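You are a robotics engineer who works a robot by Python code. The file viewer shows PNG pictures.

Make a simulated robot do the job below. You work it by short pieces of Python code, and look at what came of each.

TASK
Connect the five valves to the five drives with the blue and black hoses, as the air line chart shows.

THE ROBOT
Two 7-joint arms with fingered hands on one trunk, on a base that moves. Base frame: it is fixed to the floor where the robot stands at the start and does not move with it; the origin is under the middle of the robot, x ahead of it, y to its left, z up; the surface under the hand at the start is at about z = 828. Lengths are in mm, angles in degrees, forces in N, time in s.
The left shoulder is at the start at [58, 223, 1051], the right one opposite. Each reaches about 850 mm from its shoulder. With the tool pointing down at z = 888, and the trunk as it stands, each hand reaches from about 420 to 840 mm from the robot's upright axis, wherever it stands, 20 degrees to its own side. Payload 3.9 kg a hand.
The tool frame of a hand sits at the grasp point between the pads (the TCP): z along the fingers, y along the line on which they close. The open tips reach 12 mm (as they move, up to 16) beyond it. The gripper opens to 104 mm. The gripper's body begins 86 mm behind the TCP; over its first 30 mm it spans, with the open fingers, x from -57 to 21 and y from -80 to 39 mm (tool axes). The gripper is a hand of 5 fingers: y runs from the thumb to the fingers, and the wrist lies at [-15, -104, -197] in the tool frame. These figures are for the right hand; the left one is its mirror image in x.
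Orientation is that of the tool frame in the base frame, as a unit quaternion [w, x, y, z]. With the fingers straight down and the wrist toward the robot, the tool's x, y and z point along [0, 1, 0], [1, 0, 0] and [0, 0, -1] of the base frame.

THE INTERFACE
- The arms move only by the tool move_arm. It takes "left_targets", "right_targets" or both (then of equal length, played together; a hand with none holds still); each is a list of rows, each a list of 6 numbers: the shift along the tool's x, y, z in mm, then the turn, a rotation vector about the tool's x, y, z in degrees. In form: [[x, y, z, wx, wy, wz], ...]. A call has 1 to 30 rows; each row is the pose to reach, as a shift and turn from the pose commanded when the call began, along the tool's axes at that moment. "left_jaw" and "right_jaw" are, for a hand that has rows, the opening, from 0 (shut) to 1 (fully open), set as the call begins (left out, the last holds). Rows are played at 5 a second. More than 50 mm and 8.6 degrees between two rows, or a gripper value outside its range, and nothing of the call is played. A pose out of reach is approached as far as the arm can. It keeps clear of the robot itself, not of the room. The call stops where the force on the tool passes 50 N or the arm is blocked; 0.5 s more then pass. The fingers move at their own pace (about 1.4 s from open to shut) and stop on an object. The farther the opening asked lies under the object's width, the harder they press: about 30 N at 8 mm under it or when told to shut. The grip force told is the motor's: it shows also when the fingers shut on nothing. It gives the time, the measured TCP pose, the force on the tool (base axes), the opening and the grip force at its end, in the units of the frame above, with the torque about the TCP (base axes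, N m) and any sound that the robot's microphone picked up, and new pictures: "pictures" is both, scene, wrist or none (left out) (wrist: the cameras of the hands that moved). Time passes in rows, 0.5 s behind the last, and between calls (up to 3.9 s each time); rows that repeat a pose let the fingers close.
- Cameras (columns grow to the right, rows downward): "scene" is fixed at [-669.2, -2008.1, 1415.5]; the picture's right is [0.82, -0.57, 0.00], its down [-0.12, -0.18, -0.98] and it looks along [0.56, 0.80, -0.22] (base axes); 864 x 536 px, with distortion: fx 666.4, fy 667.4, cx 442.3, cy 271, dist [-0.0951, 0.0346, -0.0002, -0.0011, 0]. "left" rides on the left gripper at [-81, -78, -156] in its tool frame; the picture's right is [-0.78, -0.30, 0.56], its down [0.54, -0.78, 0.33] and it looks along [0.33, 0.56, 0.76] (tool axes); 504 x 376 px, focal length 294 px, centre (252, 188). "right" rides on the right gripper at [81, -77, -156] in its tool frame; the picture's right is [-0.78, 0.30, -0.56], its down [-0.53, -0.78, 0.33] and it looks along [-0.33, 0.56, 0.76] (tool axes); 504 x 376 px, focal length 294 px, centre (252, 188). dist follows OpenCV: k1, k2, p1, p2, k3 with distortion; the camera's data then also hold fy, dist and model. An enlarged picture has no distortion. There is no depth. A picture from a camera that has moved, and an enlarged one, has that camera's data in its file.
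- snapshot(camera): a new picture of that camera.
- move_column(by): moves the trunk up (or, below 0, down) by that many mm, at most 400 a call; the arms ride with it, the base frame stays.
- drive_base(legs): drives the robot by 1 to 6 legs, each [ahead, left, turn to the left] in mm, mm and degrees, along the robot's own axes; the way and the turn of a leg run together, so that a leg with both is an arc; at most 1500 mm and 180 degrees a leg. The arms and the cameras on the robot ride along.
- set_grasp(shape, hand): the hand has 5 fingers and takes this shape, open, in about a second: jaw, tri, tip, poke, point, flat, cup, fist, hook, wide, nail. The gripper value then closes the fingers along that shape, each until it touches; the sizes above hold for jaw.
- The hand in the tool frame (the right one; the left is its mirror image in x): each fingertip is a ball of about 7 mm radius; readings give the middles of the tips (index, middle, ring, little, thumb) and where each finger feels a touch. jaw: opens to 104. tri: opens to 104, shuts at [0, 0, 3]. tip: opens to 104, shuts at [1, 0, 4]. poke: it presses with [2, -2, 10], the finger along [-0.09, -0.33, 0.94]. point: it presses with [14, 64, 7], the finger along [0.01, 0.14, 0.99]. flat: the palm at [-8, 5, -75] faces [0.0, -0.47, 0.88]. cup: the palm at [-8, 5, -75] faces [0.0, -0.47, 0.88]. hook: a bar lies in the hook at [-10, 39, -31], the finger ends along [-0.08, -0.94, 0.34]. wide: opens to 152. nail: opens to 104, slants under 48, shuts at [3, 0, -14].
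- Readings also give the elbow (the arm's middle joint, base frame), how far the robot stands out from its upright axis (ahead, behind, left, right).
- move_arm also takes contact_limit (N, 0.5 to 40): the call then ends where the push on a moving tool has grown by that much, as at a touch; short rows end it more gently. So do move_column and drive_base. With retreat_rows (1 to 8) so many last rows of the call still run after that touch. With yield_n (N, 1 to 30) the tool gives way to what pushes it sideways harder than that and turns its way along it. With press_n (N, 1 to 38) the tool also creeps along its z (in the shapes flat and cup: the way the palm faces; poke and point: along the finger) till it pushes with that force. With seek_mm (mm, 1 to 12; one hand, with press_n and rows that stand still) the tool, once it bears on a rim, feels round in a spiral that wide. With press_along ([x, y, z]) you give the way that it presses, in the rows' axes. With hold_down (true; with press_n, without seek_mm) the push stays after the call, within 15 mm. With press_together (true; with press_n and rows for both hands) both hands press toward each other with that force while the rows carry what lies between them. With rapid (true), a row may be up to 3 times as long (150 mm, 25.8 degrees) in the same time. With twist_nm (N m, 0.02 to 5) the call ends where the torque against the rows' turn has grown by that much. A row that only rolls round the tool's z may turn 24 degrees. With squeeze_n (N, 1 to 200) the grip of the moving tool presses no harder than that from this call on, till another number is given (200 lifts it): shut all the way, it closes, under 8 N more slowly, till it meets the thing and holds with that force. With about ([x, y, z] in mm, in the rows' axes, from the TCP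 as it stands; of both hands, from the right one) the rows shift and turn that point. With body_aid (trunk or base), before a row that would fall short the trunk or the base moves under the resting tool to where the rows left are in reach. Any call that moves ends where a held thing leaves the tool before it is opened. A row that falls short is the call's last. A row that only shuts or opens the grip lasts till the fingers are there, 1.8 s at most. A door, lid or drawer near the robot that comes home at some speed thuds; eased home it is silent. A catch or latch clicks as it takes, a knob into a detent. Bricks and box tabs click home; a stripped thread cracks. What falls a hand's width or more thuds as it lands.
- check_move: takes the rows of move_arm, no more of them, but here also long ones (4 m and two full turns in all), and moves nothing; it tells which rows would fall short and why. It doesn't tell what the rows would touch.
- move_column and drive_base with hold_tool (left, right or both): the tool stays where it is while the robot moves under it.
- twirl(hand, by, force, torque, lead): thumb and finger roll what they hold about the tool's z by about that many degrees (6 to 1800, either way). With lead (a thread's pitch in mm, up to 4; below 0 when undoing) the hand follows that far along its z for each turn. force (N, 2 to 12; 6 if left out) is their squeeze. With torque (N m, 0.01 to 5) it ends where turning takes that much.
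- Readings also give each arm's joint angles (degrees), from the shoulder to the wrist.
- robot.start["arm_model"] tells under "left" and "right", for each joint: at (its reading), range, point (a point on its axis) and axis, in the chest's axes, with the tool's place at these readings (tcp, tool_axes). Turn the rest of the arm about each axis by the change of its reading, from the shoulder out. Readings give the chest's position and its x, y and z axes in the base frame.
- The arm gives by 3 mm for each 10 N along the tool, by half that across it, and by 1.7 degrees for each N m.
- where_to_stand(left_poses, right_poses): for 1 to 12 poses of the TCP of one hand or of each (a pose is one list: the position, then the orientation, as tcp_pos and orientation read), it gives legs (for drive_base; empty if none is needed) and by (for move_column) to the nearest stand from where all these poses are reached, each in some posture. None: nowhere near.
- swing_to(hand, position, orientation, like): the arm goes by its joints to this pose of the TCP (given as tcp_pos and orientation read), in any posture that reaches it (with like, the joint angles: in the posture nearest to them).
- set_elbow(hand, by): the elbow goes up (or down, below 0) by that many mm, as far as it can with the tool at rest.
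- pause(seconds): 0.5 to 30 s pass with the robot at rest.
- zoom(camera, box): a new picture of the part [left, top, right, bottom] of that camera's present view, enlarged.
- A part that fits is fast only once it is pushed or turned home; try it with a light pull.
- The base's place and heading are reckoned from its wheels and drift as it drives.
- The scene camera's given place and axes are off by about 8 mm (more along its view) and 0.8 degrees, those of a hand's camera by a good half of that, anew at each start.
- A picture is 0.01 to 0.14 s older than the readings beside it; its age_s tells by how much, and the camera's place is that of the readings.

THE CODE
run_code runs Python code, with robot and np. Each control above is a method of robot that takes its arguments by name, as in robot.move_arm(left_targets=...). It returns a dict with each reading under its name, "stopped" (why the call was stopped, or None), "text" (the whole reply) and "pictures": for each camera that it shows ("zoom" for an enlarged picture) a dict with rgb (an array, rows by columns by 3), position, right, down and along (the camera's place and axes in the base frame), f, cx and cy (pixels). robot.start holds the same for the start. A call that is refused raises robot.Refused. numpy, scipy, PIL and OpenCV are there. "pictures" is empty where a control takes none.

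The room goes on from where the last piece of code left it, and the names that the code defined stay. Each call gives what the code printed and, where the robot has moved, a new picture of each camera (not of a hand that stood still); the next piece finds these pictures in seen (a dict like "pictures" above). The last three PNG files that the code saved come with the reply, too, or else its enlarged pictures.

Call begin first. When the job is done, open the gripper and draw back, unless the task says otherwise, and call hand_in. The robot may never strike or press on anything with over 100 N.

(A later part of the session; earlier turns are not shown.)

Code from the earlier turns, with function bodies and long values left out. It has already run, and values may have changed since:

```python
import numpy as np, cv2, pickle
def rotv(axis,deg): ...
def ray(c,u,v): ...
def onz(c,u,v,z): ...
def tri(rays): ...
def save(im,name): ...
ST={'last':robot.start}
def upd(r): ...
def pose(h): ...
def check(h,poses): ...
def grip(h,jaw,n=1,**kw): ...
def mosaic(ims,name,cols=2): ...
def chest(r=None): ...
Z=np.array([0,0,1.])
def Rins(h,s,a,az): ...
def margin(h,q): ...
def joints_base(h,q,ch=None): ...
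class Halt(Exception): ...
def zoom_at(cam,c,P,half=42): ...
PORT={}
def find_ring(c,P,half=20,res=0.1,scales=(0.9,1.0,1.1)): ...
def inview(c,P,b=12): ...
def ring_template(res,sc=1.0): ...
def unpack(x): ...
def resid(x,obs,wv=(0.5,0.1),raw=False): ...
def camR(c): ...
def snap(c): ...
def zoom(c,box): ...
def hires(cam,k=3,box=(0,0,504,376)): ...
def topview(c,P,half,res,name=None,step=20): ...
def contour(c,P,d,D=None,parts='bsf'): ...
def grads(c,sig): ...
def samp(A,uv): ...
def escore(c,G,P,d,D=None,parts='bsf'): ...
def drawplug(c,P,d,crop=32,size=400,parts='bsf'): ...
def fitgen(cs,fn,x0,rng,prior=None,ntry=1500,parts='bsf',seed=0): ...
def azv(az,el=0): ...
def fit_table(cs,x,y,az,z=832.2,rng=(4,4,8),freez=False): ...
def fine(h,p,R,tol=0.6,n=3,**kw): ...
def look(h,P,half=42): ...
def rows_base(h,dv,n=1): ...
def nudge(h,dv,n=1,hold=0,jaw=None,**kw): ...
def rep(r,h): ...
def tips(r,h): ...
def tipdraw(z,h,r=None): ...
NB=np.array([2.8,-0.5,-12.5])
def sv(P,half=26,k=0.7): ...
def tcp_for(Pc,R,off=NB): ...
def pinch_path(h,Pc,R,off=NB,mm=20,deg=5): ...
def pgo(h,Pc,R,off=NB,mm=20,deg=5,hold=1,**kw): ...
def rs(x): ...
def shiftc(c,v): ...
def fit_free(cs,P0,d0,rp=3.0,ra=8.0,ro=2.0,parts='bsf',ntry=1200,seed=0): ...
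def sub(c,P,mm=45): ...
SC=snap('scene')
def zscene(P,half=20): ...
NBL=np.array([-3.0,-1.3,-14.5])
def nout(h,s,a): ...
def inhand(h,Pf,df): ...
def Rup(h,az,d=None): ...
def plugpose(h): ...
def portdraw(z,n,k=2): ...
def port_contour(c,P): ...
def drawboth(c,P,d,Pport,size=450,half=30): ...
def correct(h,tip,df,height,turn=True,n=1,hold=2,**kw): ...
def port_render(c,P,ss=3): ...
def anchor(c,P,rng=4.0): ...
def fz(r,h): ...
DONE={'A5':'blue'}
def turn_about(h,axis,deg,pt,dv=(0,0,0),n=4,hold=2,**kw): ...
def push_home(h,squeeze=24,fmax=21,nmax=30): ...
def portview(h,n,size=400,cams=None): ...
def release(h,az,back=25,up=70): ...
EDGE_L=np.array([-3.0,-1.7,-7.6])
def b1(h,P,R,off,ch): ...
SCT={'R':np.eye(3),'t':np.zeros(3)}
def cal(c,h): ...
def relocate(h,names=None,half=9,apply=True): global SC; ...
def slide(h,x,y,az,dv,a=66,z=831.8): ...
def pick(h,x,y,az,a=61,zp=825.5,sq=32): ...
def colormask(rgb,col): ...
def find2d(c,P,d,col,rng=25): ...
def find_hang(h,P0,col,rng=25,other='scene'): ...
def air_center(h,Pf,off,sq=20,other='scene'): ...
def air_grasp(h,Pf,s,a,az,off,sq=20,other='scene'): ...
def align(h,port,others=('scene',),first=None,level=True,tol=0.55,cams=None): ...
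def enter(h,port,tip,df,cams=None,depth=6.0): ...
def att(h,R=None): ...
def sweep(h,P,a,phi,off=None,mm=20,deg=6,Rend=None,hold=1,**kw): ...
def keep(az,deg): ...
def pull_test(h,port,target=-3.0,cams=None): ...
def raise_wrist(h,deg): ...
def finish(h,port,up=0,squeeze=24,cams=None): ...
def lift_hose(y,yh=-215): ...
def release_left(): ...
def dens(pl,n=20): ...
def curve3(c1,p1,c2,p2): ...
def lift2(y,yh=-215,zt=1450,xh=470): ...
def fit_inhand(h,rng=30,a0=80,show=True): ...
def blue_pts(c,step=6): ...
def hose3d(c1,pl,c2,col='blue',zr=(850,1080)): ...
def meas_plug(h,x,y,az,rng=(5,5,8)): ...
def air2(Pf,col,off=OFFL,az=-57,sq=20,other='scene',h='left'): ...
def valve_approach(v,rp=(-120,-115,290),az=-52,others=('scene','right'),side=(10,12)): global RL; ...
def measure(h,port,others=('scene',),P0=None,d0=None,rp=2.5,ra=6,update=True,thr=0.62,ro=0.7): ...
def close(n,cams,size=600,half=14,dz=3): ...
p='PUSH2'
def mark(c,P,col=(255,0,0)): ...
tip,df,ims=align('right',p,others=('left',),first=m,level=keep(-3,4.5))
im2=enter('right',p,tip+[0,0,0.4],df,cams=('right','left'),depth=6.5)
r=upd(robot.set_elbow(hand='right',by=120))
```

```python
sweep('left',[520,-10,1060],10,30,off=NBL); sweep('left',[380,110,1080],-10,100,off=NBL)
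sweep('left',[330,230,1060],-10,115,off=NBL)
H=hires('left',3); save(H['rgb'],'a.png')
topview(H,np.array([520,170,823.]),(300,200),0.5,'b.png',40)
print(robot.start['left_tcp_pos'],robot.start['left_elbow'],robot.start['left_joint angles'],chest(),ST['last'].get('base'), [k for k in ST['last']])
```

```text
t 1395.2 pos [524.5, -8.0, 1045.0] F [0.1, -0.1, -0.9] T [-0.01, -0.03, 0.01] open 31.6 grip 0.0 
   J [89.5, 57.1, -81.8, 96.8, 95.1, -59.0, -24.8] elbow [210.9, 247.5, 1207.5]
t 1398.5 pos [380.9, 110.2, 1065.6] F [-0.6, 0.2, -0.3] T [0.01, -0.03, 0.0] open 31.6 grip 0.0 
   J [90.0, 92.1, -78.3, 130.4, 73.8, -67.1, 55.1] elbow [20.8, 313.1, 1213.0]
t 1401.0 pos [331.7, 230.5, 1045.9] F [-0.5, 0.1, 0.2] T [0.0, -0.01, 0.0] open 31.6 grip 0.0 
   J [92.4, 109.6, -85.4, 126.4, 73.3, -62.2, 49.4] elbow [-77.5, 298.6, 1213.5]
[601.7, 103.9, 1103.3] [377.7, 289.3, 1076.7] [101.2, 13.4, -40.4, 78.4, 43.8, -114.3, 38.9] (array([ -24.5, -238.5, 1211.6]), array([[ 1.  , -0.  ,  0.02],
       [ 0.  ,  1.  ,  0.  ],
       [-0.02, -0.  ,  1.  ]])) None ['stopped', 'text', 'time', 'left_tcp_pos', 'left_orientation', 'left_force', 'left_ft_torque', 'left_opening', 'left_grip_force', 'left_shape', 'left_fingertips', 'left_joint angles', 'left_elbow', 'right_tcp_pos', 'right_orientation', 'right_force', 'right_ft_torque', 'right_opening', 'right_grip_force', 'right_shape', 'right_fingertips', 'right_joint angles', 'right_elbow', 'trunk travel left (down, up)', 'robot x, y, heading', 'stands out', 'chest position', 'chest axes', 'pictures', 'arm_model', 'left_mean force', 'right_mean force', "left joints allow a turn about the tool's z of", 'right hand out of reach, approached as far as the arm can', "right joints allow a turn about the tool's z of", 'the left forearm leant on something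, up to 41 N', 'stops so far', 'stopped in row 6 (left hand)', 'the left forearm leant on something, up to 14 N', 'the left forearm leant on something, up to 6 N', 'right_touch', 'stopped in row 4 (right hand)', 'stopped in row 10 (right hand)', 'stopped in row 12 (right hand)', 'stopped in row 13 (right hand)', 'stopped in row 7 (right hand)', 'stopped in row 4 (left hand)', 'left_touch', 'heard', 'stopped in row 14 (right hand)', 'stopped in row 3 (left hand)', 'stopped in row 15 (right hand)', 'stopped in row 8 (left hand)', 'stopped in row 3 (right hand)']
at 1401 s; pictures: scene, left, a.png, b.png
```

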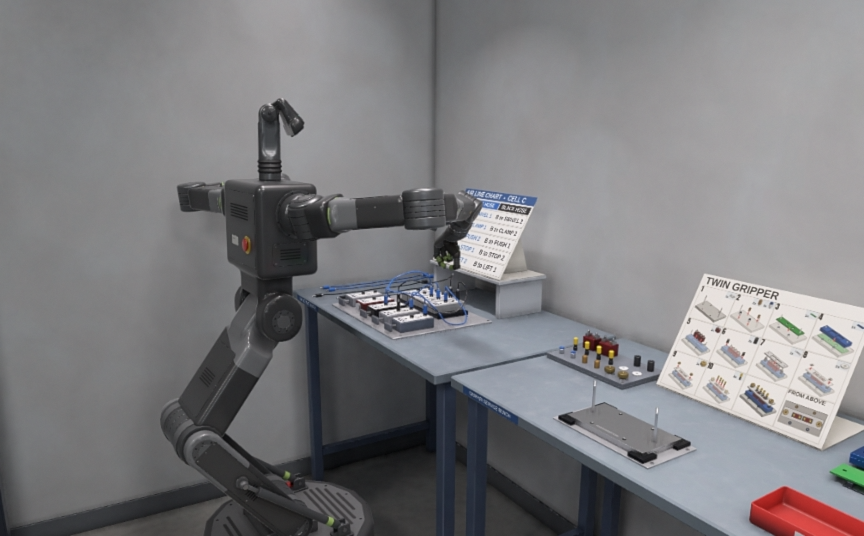

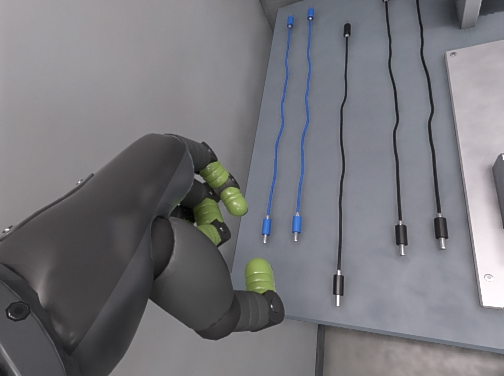

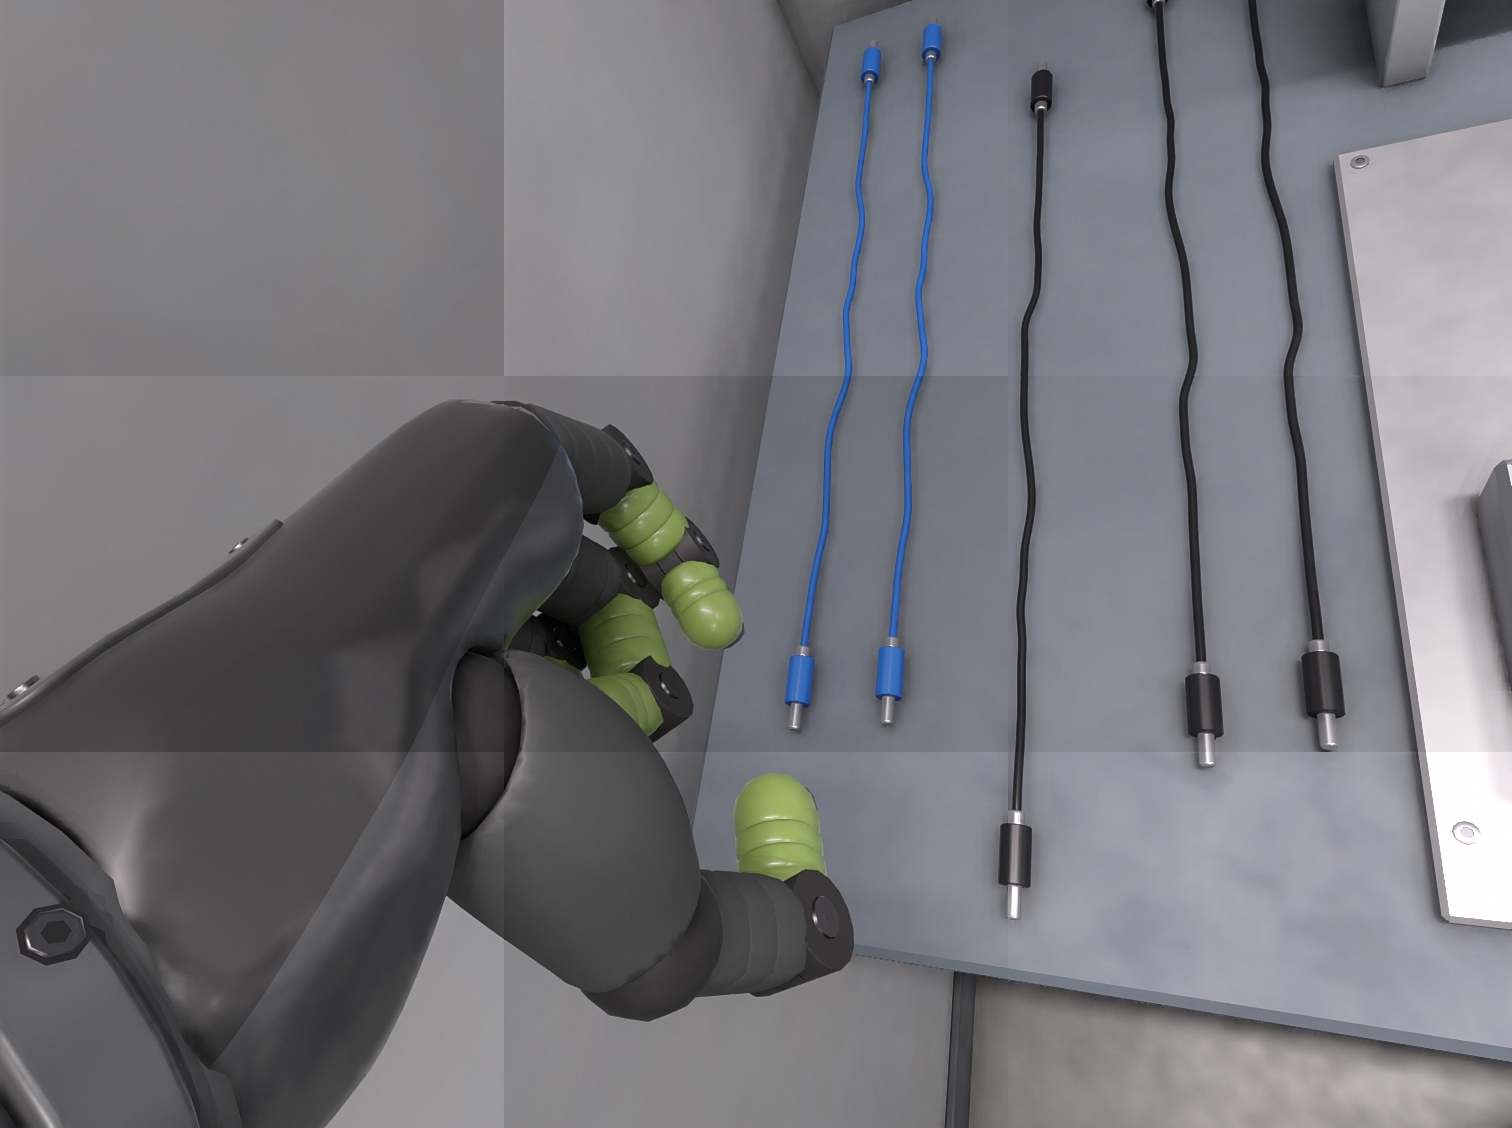

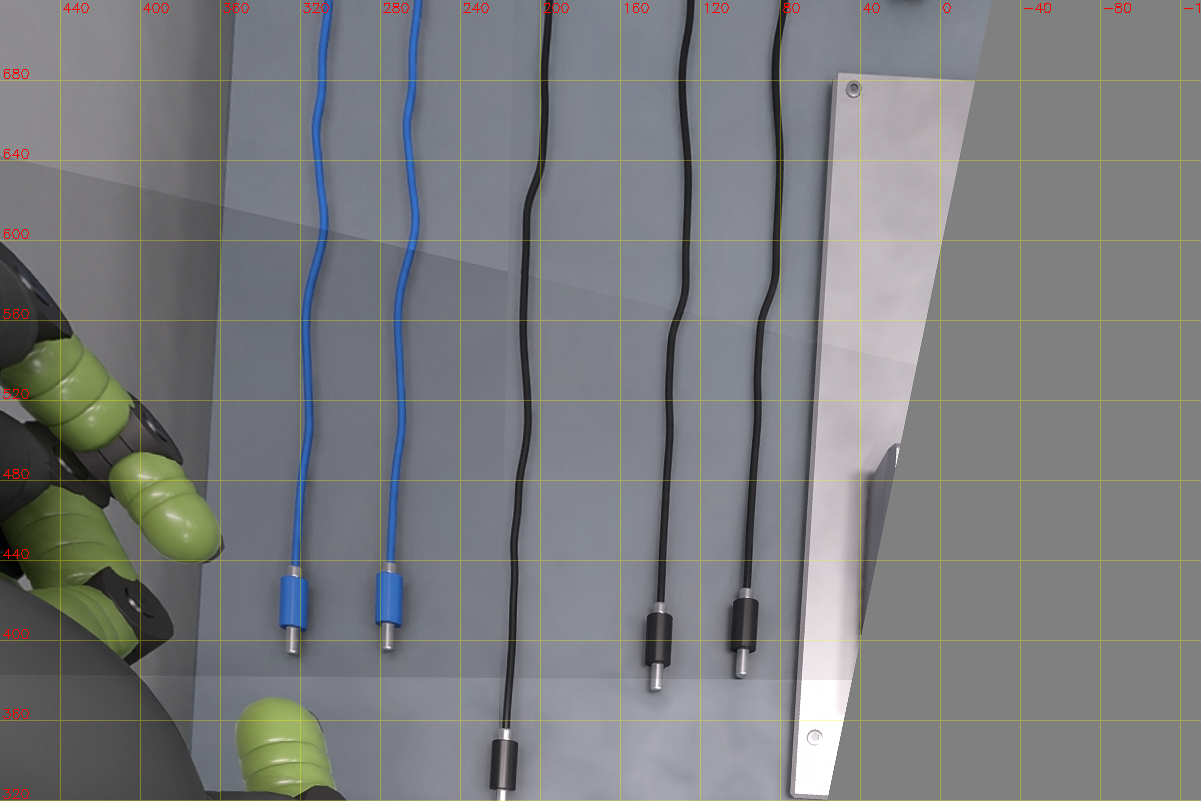

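```python
for k in ST['last']:
    if 'leant' in k or k in('stops so far','stands out','robot x, y, heading','trunk travel left (down, up)'): print(k,':',ST['last'][k])
sweep('left',[390,80,1100],-10,105,off=NBL)
sweep('left',[410,-90,1130],-20,118,off=EDGE_L,jaw=0.3)
def links(h):
    J=joints_base(h,ST['last'][h+'_joint angles']); p,R=pose(h); s=1 if h=='right' else -1
    return np.vstack([J[[1,3,5]],p,p+R@np.array([81*s,-78,-156])])
def wallcheck(th=50,dy=100):
    b=np.array(ST['last']['robot x, y, heading'][:2]+[0])
    for h in ('left','right'):
        L=links(h)-b; print(h,'rel',np.round(L).tolist())
        print('   max y turning',np.round(np.max([(L@rotv(Z,a).T)[:,1] for a in range(0,th+1,5)],0)+b[1]),'end',np.round(L@rotv(Z,th).T+b+[0,dy,0]).tolist())
sweep('right',[450,-420,1120],10,0,off=NB)
wallcheck()
```

```text
trunk travel left (down, up) : [-325.0, 67.0]
robot x, y, heading : [2.3, -236.8, 0.0]
stands out : [480.0, 352.0, 600.0, 585.0]
the left forearm leant on something, up to 41 N : 
stops so far : 1
the left forearm leant on something, up to 14 N : 
the left forearm leant on something, up to 6 N : 
t 1404.3 pos [393.3, 82.7, 1084.1] F [1.0, -0.5, -0.4] T [0.0, -0.03, -0.04] open 31.6 grip 0.0 
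   J [92.4, 84.6, -76.8, 131.6, 70.8, -75.9, 66.8] elbow [64.3, 307.6, 1216.4]
t 1406.8 pos [410.8, -90.7, 1122.2] F [0.6, -0.4, -0.5] T [0.0, -0.01, 0.02] open 31.6 grip 0.1 
   J [95.3, 50.7, -73.5, 134.1, 63.9, -98.5, 112.7] elbow [235.2, 224.7, 1233.4]
t 1408.6 pos [456.7, -420.1, 1107.6] F [0.8, 0.8, 0.3] T [0.01, 0.01, -0.06] open 21.5 grip 0.0 
   J [113.7, 55.2, -103.4, 100.2, 125.9, -61.6, -54.6] elbow [202.8, -717.6, 1284.6]
left rel [[12.0, 223.0, 1212.0], [233.0, 464.0, 1234.0], [275.0, 172.0, 1304.0], [409.0, 146.0, 1122.0], [351.0, 90.0, 1296.0]]
   max y turning [-14. 282.  85. 170.  90.] end [[-160.0, 16.0, 1212.0], [-203.0, 340.0, 1234.0], [48.0, 185.0, 1304.0], [153.0, 270.0, 1122.0], [159.0, 190.0, 1296.0]]
right rel [[12.0, -223.0, 1213.0], [201.0, -481.0, 1287.0], [432.0, -286.0, 1308.0], [454.0, -183.0, 1108.0], [347.0, -261.0, 1247.0]]
   max y turning [-371. -392.  -90.   -7. -139.] end [[181.0, -271.0, 1213.0], [500.0, -292.0, 1287.0], [499.0, 10.0, 1308.0], [435.0, 93.0, 1108.0], [425.0, -39.0, 1247.0]]
at 1409 s; pictures: scene, right, left
```

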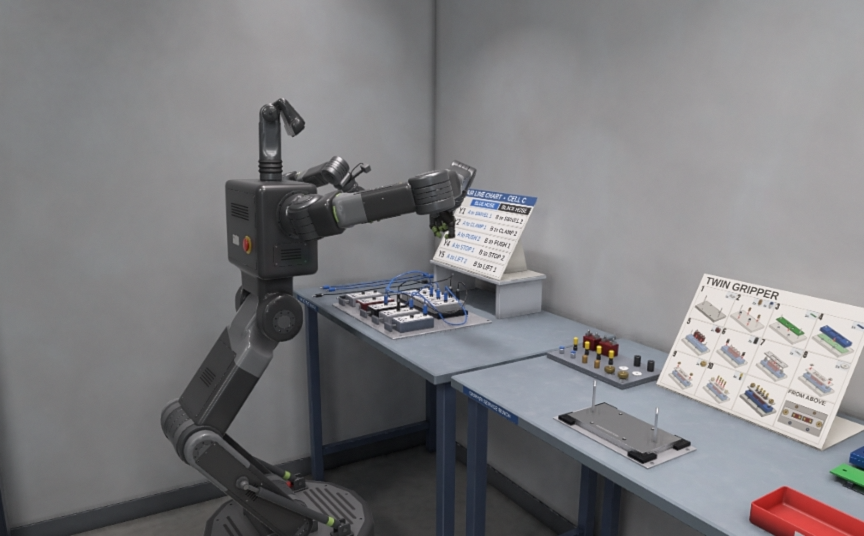

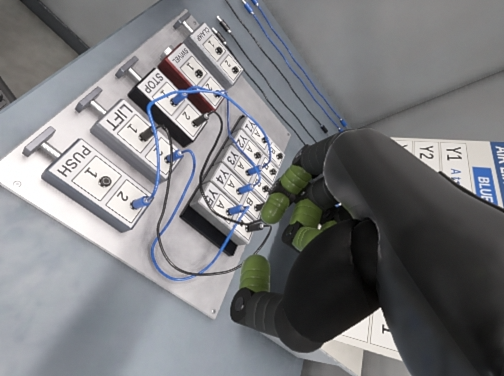

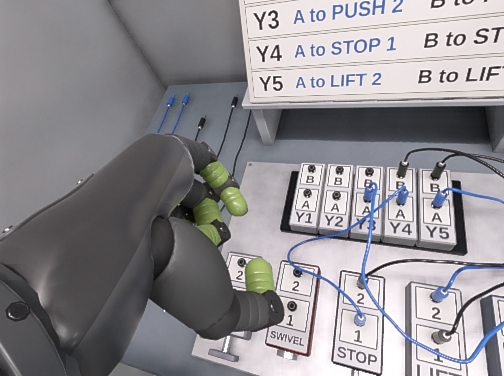

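```python
def base(): return np.array(ST['last']['robot x, y, heading'],float)
def base_to(x,y,hd,turn_first=True):
    b=base(); legs=[]; dth=hd-b[2]; hh=hd if turn_first else b[2]
    v=rotv(Z,-hh)@np.array([x-b[0],y-b[1],0]); T=[[0,0,float(dth)]] if abs(dth)>0.3 else []; S=[[float(v[0]),float(v[1]),0]] if np.linalg.norm(v)>3 else []
    r=upd(robot.drive_base(legs=T+S if turn_first else S+T)); print('base',r['robot x, y, heading'],r['stopped'],'L elbow',r['left_elbow'],'chest',r['chest position'],[l for l in r['text'].split('\n') if 'leant' in l or 'heard' in l or 'bump' in l])
    if r['stopped']: raise Halt(r['stopped'])
base_to(0,-177,50); print(att('right'),pose('right')[0])
```

```text
base [-4.7, -177.2, 50.0] None L elbow [-214.4, 299.6, 1248.3] chest [-17.2, -198.1, 1210.6] []
(np.float64(9.849251398423844), np.float64(50.01082676666414)) [ 427.8   54.7 1107.2]
at 1413 s; pictures: scene, right, left
```

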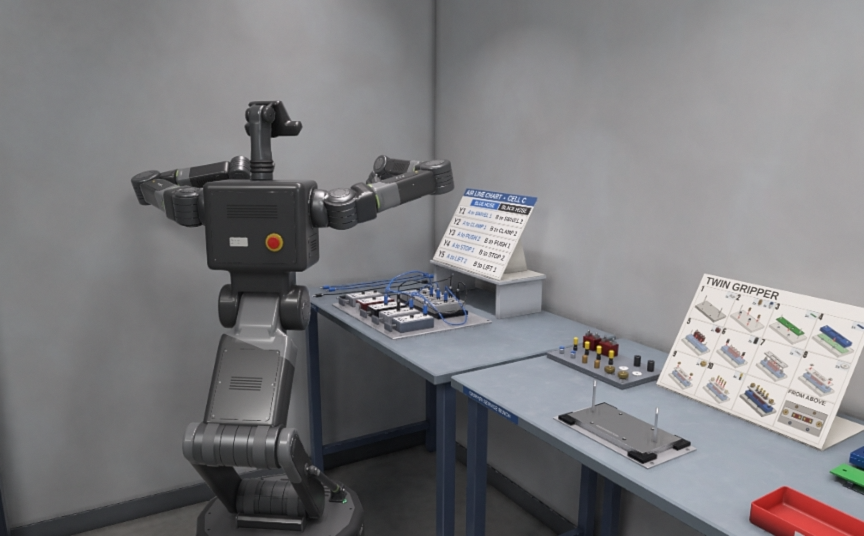

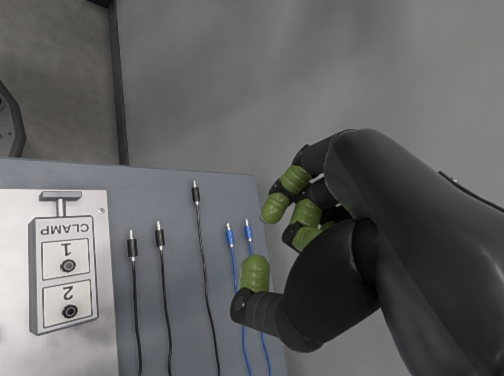

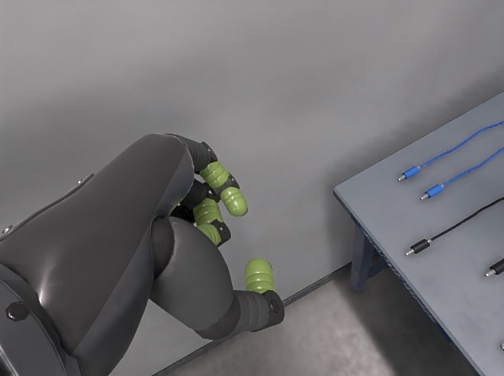

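```python
c=snap('right'); PL={}
for n,(u,v) in dict(K1=(132,248),K2=(159,238),K3=(196,194),U1=(230,239),U2=(249,235)).items(): PL[n]=onz(c,u,v,825.5); print(n,PL[n])
sweep('right',[400,180,1010],-15,10,off=NB,jaw=0.23)
sweep('right',PL['K3']+[45,0,90],-29,-3,off=NB)
t,im=meas_plug('right',*PL['K3'][:2],177,rng=(8,8,8)); save(im,'a.png')
```

```text
K1 [409.6   94.47 825.5 ]
K2 [402.61 136.34 825.5 ]
K3 [339.72 216.   825.5 ]
U1 [427.14 271.23 825.5 ]
U2 [427.65 319.8  825.5 ]
t 1415.7 pos [400.3, 181.1, 999.4] F [0.0, -0.4, 0.3] T [-0.03, -0.01, -0.03] open 22.9 grip 0.0 
   J [102.2, 33.7, -113.8, 81.3, 126.9, -40.3, -14.9] elbow [484.7, -206.9, 1263.5]
t 1417.5 pos [381.2, 217.7, 901.4] F [0.1, 0.0, 0.4] T [0.05, -0.01, -0.01] open 22.9 grip 0.0 
   J [86.1, 28.6, -110.3, 70.6, 133.1, -31.1, -12.5] elbow [476.1, -174.5, 1184.0]
  plug [340.4  215.9  176.19] 0.45
at 1417 s; pictures: scene, right, a.png
```

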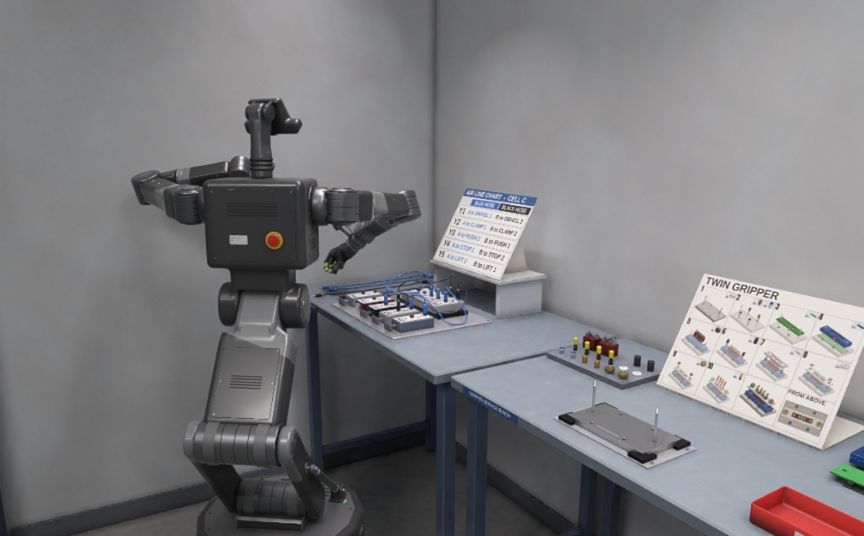

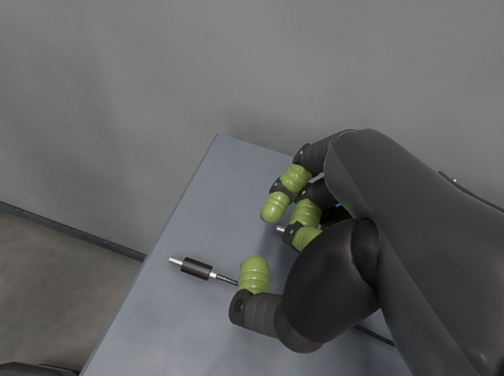

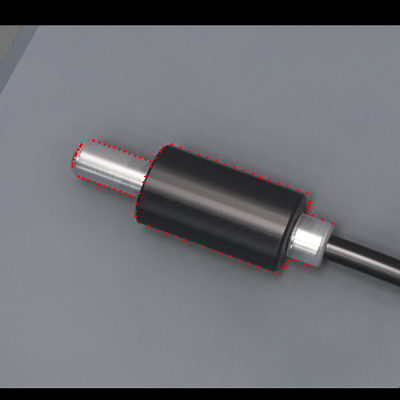

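```python
def chk(h,L):
    print(check(h,[(np.array(P,float)-Rins(h,1,a,f)@NB,Rins(h,1,a,f)) for P,a,f in L]).split('\n')[0])
chk('right',[([365,216,930],-9,15),([460,210,1030],45,45),([500,205,1220],55,60),([285,197,1450],61,70)])
pick('right',*t,sq=28)
```

```text
every row is in reach
t 1418.7 pos [379.3, 213.5, 861.7] F [0.1, 0.51, 0.19] T [-0.01, 0.02, 0.0] open 22.9 grip 0.0 
   J [80.6, 27.8, -108.4, 67.7, 132.1, -29.7, -15.4] elbow [468.8, -176.2, 1156.9]
  plug [340.15 215.34 176.24] 0.44
t 1424.4 pos [338.4, 215.7, 814.9] F [-0.2, 0.3, -0.2] T [-0.01, 0.03, 0.0] open 23.8 grip 0.0 ["stopped in row 14 (right hand): the force on the tool changed by as much as was asked; the commanded pose now lies on the row's line, as far along as the tool got"]
   tips [1.9, 19.2, -13.7] [2.8, -19.7, -15.6] touch [None, None, None, None, [-2.3, -23.2, -7.1]]
  height over plan 1.7
t 1427.5 pos [339.4, 217.4, 813.9] F [-1.04, -0.64, 3.53] T [0.0, -0.01, -0.01] open 7.6 grip 4.9 
   tips [3.7, 9.7, -13.9] [2.2, -12.2, -15.7] touch [[3.2, 5.5, -12.9], None, None, None, [1.3, -7.6, -13.5]]
t 1430.6 pos [340.1, 216.1, 828.7] F [0.12, 0.03, -0.15] T [0.0, 0.0, -0.03] open 4.3 grip 12.5 
   tips [6.7, 8.1, -13.5] [1.5, -12.8, -14.6] touch [[5.4, 3.0, -10.0], None, None, None, [4.4, -7.9, -9.6]]
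at 1431 s; pictures: scene, right, a.png
```

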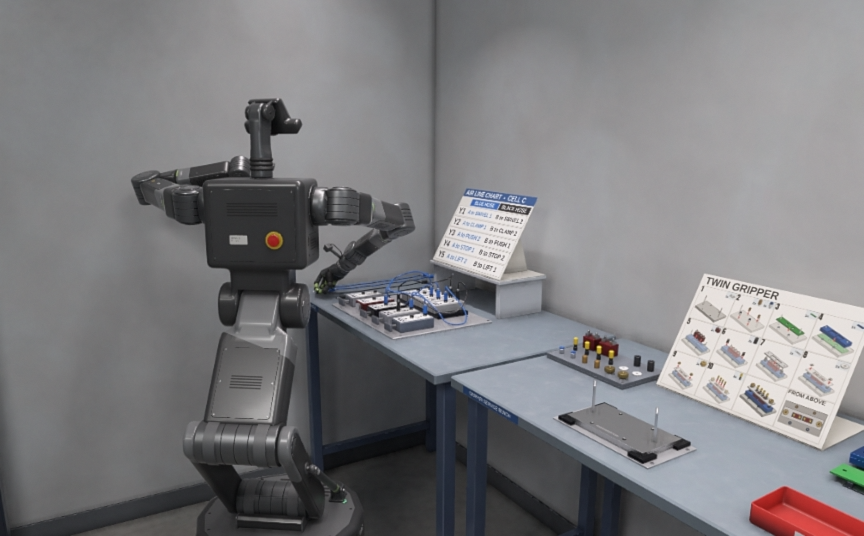

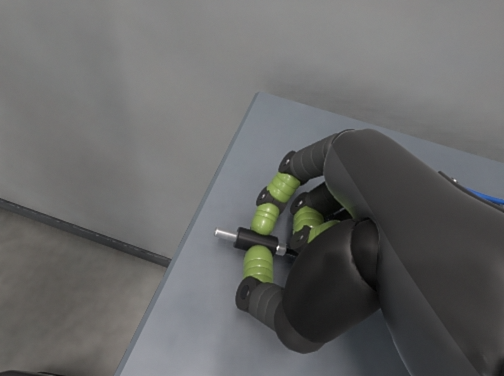

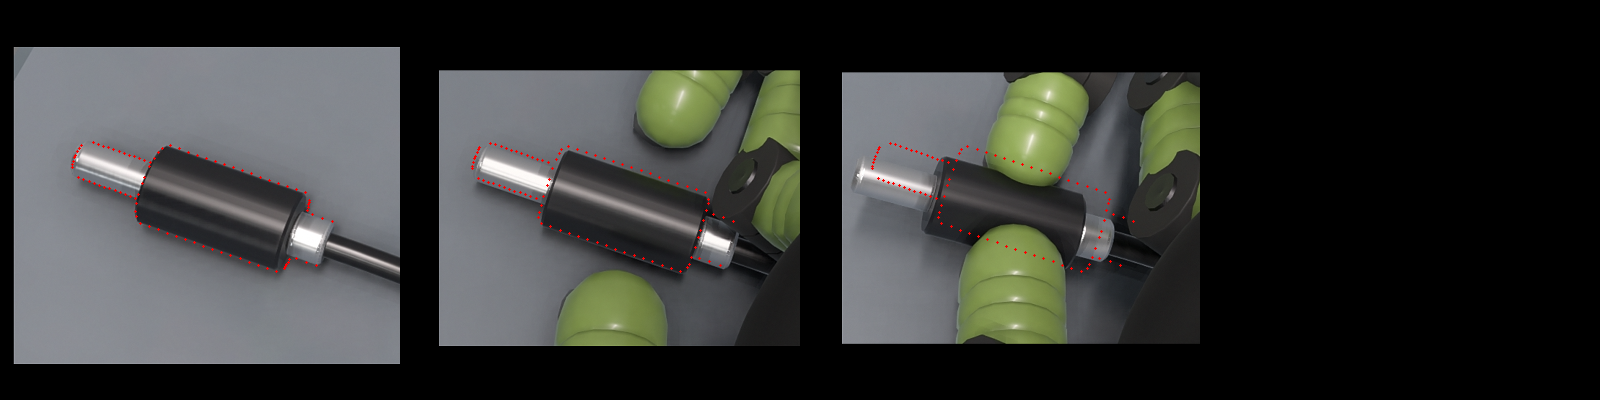

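```python
r=nudge('right',[0,0,-13],n=3,hold=1,contact_limit=2); r=grip('right',0.23,n=3,squeeze_n=200)
r=nudge('right',[20,0,45],n=3,hold=2)
t,im=meas_plug('right',*t,rng=(8,8,10))
pick('right',*t,sq=14)
for f in (17,20):
    r=grip('right',0,n=5,squeeze_n=f); rep(r,'right'); tips(r,'right')
t_,im=fit_inhand('right',a0=61); save(im,'b.png')
```

```text
plug [339.15 213.38 183.31] 0.46
t 1435.7 pos [379.4, 214.7, 860.6] F [-0.02, 0.23, 0.16] T [0.02, 0.01, -0.02] open 24.9 grip 0.1 
   J [78.2, 25.1, -104.0, 60.7, 134.7, -38.4, -25.2] elbow [458.7, -162.5, 1144.2]
  plug [338.99 213.52 183.47] 0.46
t 1441.4 pos [336.6, 213.4, 815.3] F [1.0, -0.8, 1.7] T [-0.05, -0.01, -0.01] open 24.2 grip 0.1 ["stopped in row 14 (right hand): the force on the tool changed by as much as was asked; the commanded pose now lies on the row's line, as far along as the tool got"]
   tips [2.5, 19.2, -14.1] [2.1, -20.0, -15.0] touch [None, None, None, None, [-1.4, -21.7, -6.6]]
  height over plan 2.1
t 1444.6 pos [337.2, 214.6, 814.4] F [-0.03, -0.5, 3.07] T [0.02, -0.03, 0.01] open 7.3 grip 5.2 
   tips [3.4, 9.1, -13.4] [3.0, -13.1, -14.9] touch [[4.2, 5.1, -14.4], None, None, None, [1.8, -9.2, -13.2]]
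t 1447.9 pos [336.4, 212.8, 827.9] F [0.08, 0.25, -0.28] T [0.03, 0.02, -0.02] open 6.4 grip 6.7 
   tips [3.7, 8.9, -13.6] [2.0, -12.5, -15.1] touch [[2.9, 4.2, -12.4], None, None, None, [2.0, -8.2, -14.2]]
t 1449.0 pos [336.4, 212.8, 827.9] F [-0.18, -0.17, -0.24] T [0.02, 0.0, 0.02] open 6.4 grip 7.7 
   tips [3.7, 8.9, -13.6] [2.0, -12.5, -15.1] touch [[3.2, 4.7, -13.1], None, None, None, [2.7, -8.7, -13.2]]
t 1450.1 pos [336.4, 212.8, 827.9] F [0.12, 0.23, -0.06] T [0.02, 0.02, -0.01] open 5.5 grip 9.0 
   tips [3.0, 8.8, -13.0] [2.0, -12.5, -15.1] touch [[3.6, 3.8, -12.7], None, None, None, [3.5, -7.7, -13.1]]
  inhand [  2.31  -1.95 -10.78  57.28  -0.2 ] 0.34
at 1450 s; pictures: scene, right, a.png, b.png
```

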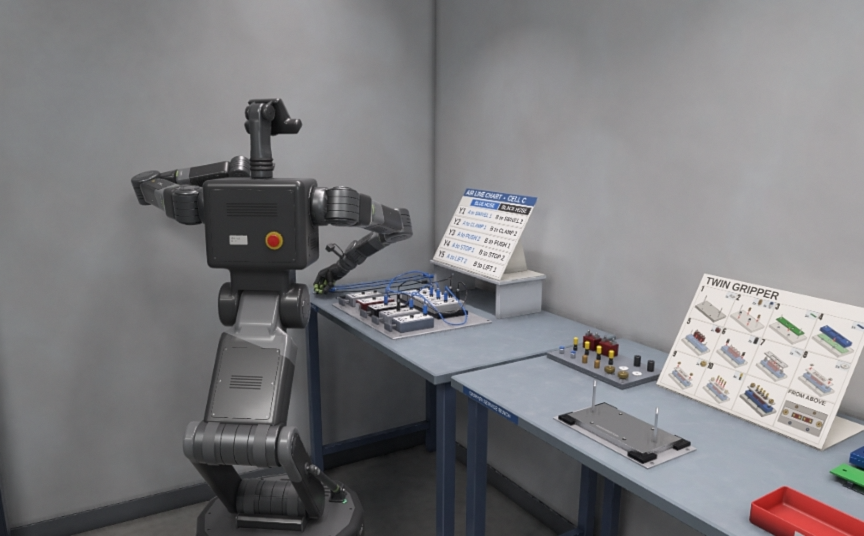

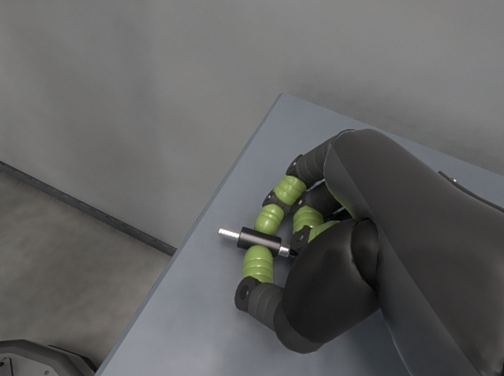

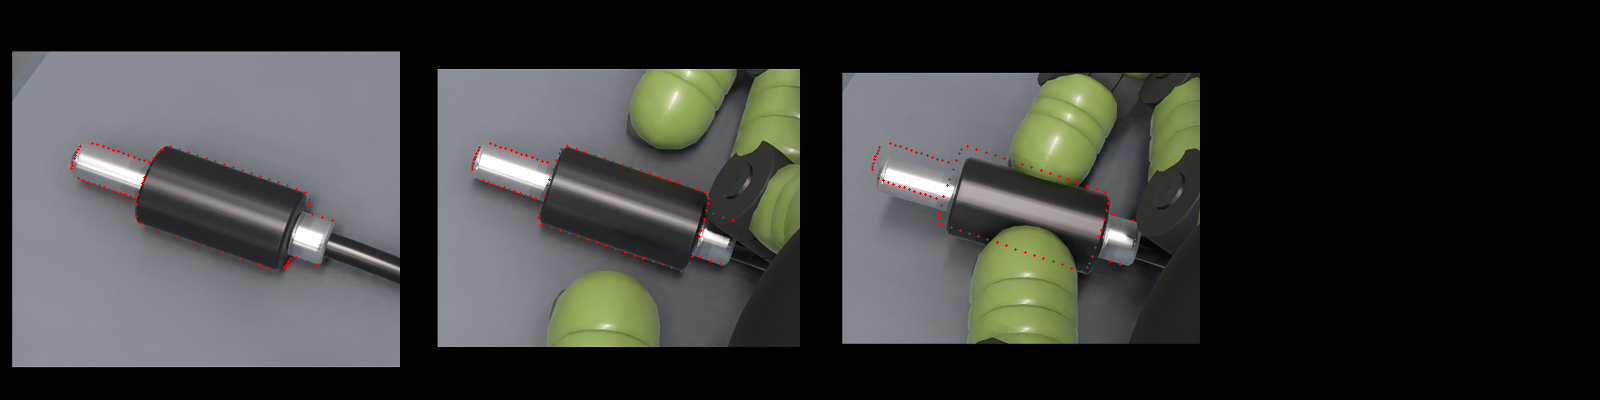

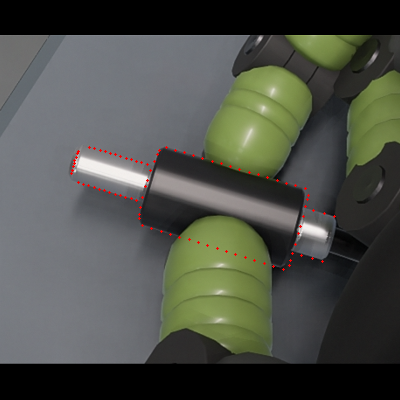

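```python
for f in (24,28,32):
    r=grip('right',0,n=3,squeeze_n=f); rep(r,'right'); tips(r,'right')
    tc=r['right_touch']
    if (tc[0][2]+tc[4][2])/2>-11.5 or r['right_fingertips'][0][0]>6: break
t_,im=fit_inhand('right',a0=61); save(im,'b.png')
```

```text
t 1450.8 pos [336.4, 212.8, 827.9] F [-0.22, -0.42, 0.09] T [0.01, 0.01, 0.03] open 5.4 grip 10.5 
   tips [3.6, 7.6, -12.9] [3.0, -13.0, -14.3] touch [[3.8, 3.9, -11.7], None, None, None, [4.0, -8.4, -11.3]]
t 1451.5 pos [336.4, 212.8, 827.9] F [0.15, -0.13, -0.02] T [0.02, 0.02, -0.01] open 5.4 grip 12.5 
   tips [4.2, 8.3, -14.1] [3.0, -13.0, -14.3] touch [[2.9, 3.8, -12.4], None, None, None, [3.3, -8.6, -13.0]]
t 1452.2 pos [336.4, 212.8, 827.9] F [-0.09, -0.11, -0.18] T [0.02, 0.02, 0.04] open 5.4 grip 13.5 
   tips [4.2, 8.3, -14.1] [3.0, -13.0, -14.3] touch [[2.9, 4.3, -11.6], None, None, None, [3.7, -8.3, -11.7]]
  inhand [ 1.86 -1.23 -9.22 60.82  0.47] 0.35
at 1452 s; pictures: scene, b.png
```

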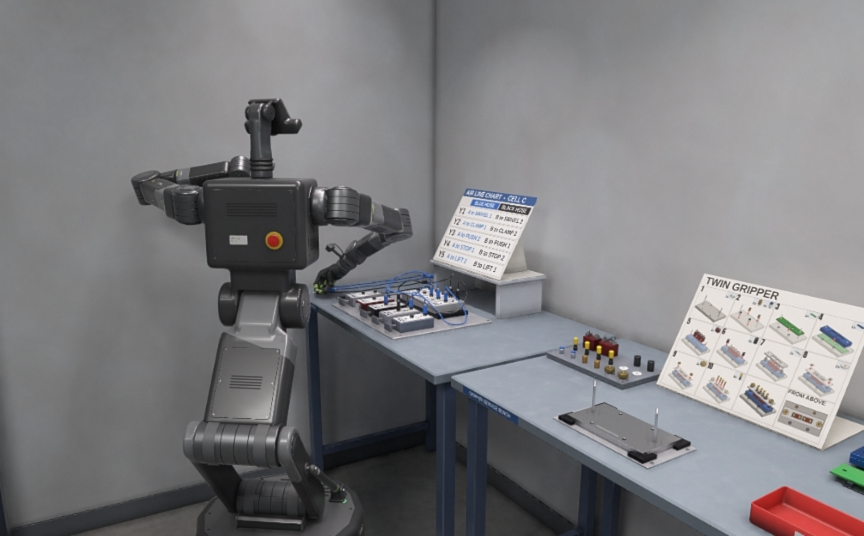

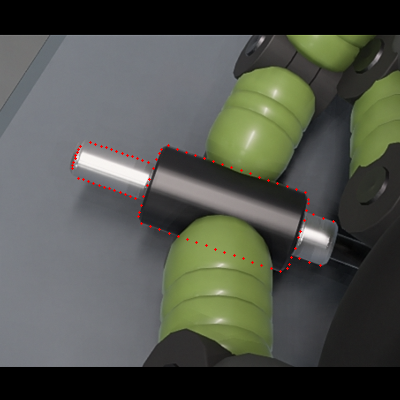

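```python
def relocate2(h,rng=15,apply=True):
    global SC
    c=snap(h); A_=[];B_=[];N=[]
    for n in PORT:
        if n in DONE or not inview(c,PORT[n]): continue
        z=zoom_at(h,c,PORT[n]); s,Q,sc,ij,im=find_ring(z,PORT[n],rng,scales=(1.0,))
        if s>0.7: A_.append(PORT[n].copy()); B_.append(Q); N.append(n)
    A_=np.array(A_);B_=np.array(B_); print('  seen',[(n,np.round(b-a,1)[:2].tolist()) for n,a,b in zip(N,A_,B_)])
    if len(N)<2: raise Halt('relocate: few ports')
    while True:
        ca=A_.mean(0); cb=B_.mean(0); a=A_-ca;b=B_-cb; th=np.arctan2((a[:,0]*b[:,1]-a[:,1]*b[:,0]).sum(),(a[:,:2]*b[:,:2]).sum())
        if np.abs(a).max()<40: th=0
        Q=rotv(Z,np.degrees(th)); t=cb-Q@ca; res=np.linalg.norm(A_@Q.T+t-B_,axis=1)
        if res.max()<1.3 or len(A_)<=2: break
        k=np.argmax(res); A_=np.delete(A_,k,0); B_=np.delete(B_,k,0)
    print('relocate n',len(A_),'shift',cb-ca,'turn %.2f'%np.degrees(th),'res %.2f'%res.max())
    if res.max()>1.5 or abs(np.degrees(th))>2.5: raise Halt('relocate: bad fit')
    if apply:
        for n in PORT: PORT[n]=Q@PORT[n]+t
        SCT['R']=Q@SCT['R']; SCT['t']=Q@SCT['t']+t; SC=snap('scene')
def liftL(y,x=None):
    p0=pose('right')[0]; b=base()
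    sweep('right',[p0[0]+25,y-3,930],-9,15)
    sweep('right',[max(460,p0[0]+70),y-8,1030],45,45)
    sweep('right',[500,y-15,1220],55,60,mm=17)
    tg=rotv(Z,b[2])@np.array([470,22,1450])+[b[0],b[1],0]
    sweep('right',tg,61,20+b[2],mm=17)
liftL(213); tips(ST['last'],'right')
base_to(2,-237,0,turn_first=False)
sweep('left',[455,-85,1100],-20,118,off=EDGE_L)
relocate2('left')
t_,im=fit_inhand('right',a0=70); print(pose('right')[0])
Pf,df,ims,scs,e=find_hang('left',pose('right')[0]+[32,8,-378],'black'); mosaic(ims+[im],'a.png',3)
```

```text
t 1453.6 pos [363.6, 212.9, 917.5] F [0.0, -1.0, -0.7] T [-0.01, 0.0, -0.02] open 5.4 grip 13.4 
   J [94.3, 25.2, -114.8, 77.9, 116.5, -32.6, -14.0] elbow [468.8, -156.2, 1222.4]
t 1456.6 pos [466.9, 216.9, 1024.4] F [-0.4, -0.3, 0.1] T [0.04, -0.02, -0.02] open 5.3 grip 13.6 
   J [108.8, 37.4, -122.6, 95.7, 68.6, -15.2, -20.0] elbow [483.8, -229.2, 1288.3]
t 1459.5 pos [506.3, 208.7, 1218.0] F [0.1, 0.3, -0.4] T [-0.03, 0.01, -0.01] open 5.3 grip 13.5 
   J [108.9, 45.5, -93.9, 84.1, 120.3, -39.4, -87.8] elbow [495.4, -273.5, 1286.5]
t 1465.0 pos [281.6, 209.5, 1446.6] F [-0.2, -0.4, 0.0] T [0.0, -0.01, -0.01] open 5.4 grip 13.3 
   J [133.5, 28.5, -87.0, 83.7, 122.2, -48.2, -66.3] elbow [423.2, -232.8, 1416.5]
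   tips [4.2, 8.3, -14.1] [3.0, -13.0, -14.3] touch [[3.9, 3.9, -11.0], None, None, None, [4.0, -8.2, -12.6]]
base [3.5, -238.0, 2.0] None L elbow [220.6, 236.0, 1247.7] chest [-22.1, -237.8, 1216.5] []
t 1471.2 pos [454.7, -84.2, 1092.2] F [-0.5, 0.3, -0.3] T [0.01, 0.02, -0.02] open 31.6 grip 0.0 
   J [93.4, 48.4, -80.8, 126.3, 57.1, -89.9, 108.8] elbow [233.5, 225.3, 1231.5]
  seen [('A1', [1.4, 0.8]), ('B1', [1.4, 1.0]), ('A2', [1.6, 0.9]), ('B2', [1.6, 1.0]), ('B3', [1.8, 1.1]), ('SWIVEL1', [1.8, 0.2])]
relocate n 6 shift [1.6  0.83 0.  ] turn 0.20 res 0.33
  inhand [  5.15  -2.28 -10.52  94.47   1.67] 0.23
[ 484.2 -193.5 1445.7]
  coarse [ 512.65 -186.77 1071.63] [2.2 2.2] 0.25 0.72
  fine [ 511.68 -188.73 1067.83] [-0.05 -0.2  -0.98] 2.45 [0.42, 0.1]
at 1486 s; pictures: scene, right, left, a.png
```

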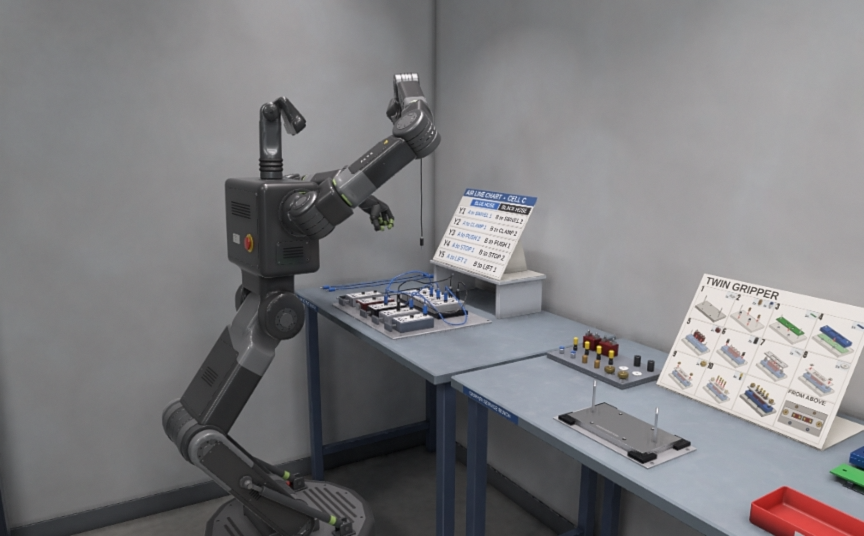

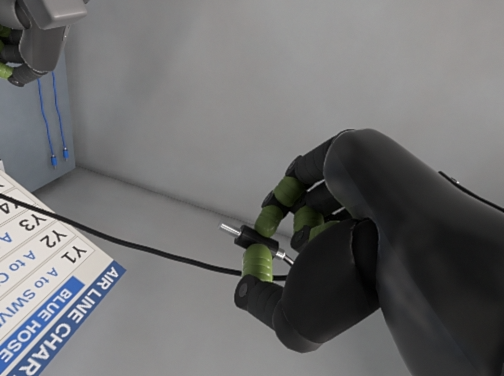

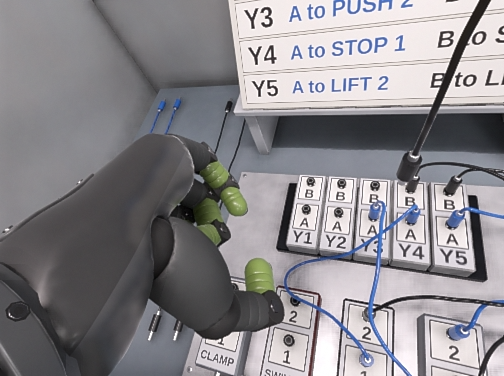

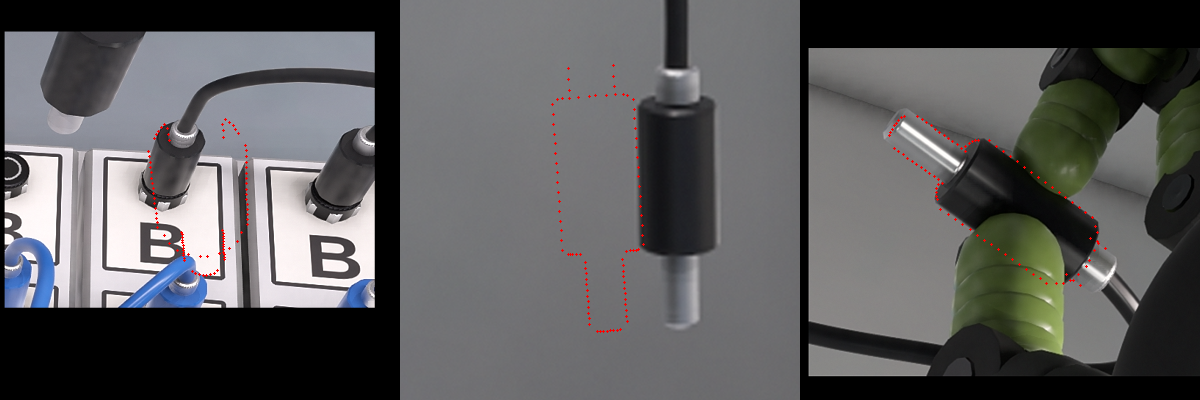

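```python
cl=snap('left'); P0,e=tri([ray(cl,410,165),ray(SC,421.5,241)]); print(P0,e)
Pf,df,ims,scs,e=find_hang('left',P0,'black',rng=12); mosaic(ims,'b.png',2)
if min(scs)>0.25: air2(Pf,'black')
```

```text
[ 531.02 -184.17 1068.74] [0.2799040590426587, 0.27990405904284366]
  coarse [ 524.4  -193.37 1064.57] [0.1 0.1] 0.46 0.74
  fine [ 524.3  -192.73 1064.79] [ 0.02  0.02 -1.  ] 0.14 [0.46, 0.37]
t 1490.4 pos [502.9, -154.8, 1061.1] F [-0.4, 0.8, 0.6] T [-0.02, 0.01, 0.0] open 31.6 grip 0.1 
   J [91.1, 32.0, -85.1, 113.1, 50.7, -91.9, 116.8] elbow [295.1, 150.5, 1217.6]
  coarse [ 521.6  -196.19 1064.1 ] [0. 0.] 0.54 0.72
  fine [ 521.2  -196.13 1064.4 ] [ 0.02 -0.   -1.  ] 0.46 [0.41, 0.39]
t 1492.9 pos [521.2, -194.7, 1055.6] F [0.23, -0.33, -0.34] T [0.03, -0.03, -0.03] open 31.6 grip 0.1 
   J [91.9, 24.3, -87.2, 105.6, 50.3, -90.8, 118.0] elbow [312.8, 112.7, 1220.6]
  coarse [ 520.84 -197.6  1064.19] [0.5 0.5] 0.42 0.67
  fine [ 520.37 -197.72 1064.4 ] [ 0.02  0.02 -1.  ] 0.63 [0.45, 0.39]
  coarse [ 520.4  -197.79 1062.16] [0.3 0.3] 0.44 0.67
  fine [ 520.4  -197.69 1062.03] [ 0.01  0.01 -1.  ] 0.47 [0.46, 0.4]
  coarse [ 520.33 -196.69 1059.  ] [0.4 0.4] 0.4 0.55
  fine [ 519.75 -197.01 1059.05] [-0.    0.01 -1.  ] 0.62 [0.45, 0.36]
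  coarse [ 519.94 -197.45 1059.29] [0. 0.] 0.45 0.57
  fine [ 519.6  -197.53 1059.08] [ 0.01  0.02 -1.  ] 0.6 [0.46, 0.34]
  dv [ 0.29 -2.21 -4.33]
  coarse [ 520.97 -196.04 1058.98] [0. 0.] 0.46 0.51
  fine [ 520.88 -196.03 1058.73] [ 0.01  0.02 -1.  ] 0.36 [0.49, 0.34]
  coarse [ 521.17 -195.93 1058.88] [0.2 0.2] 0.43 0.49
  fine [ 520.87 -196.05 1058.74] [ 0.01  0.02 -1.  ] 0.36 [0.48, 0.34]
  dv [ 0.99  1.62 -2.46]
  coarse [ 520.89 -196.62 1061.44] [0.1 0.1] 0.5 0.53
  fine [ 520.9  -196.69 1061.82] [ 0.01  0.02 -1.  ] 0.17 [0.46, 0.37]
  coarse [ 521.12 -196.19 1061.33] [0.1 0.1] 0.49 0.51
  fine [ 520.92 -196.74 1061.83] [ 0.01  0.02 -1.  ] 0.11 [0.46, 0.37]
  dv [-0.48  0.35  2.13]
t 1511.2 pos [523.1, -196.5, 1052.3] F [-0.04, -0.04, 0.16] T [0.02, 0.02, 0.04] open 5.3 grip 19.7 
   tips [-3.2, 11.0, -12.5] [-2.9, -11.7, -14.7] touch [[-3.6, 5.2, -8.4], None, None, None, [-5.3, -7.3, -10.2]]
   [ 523.72 -198.17 1062.7 ] [-0.03  0.03 -1.  ] 0.17 [0.37, 0.36]
   in tool [-5.21 -0.4  -9.17] [ 0.38 -0.01  0.92] a=22.5
at 1511 s; pictures: scene, left, b.png, a.png
```

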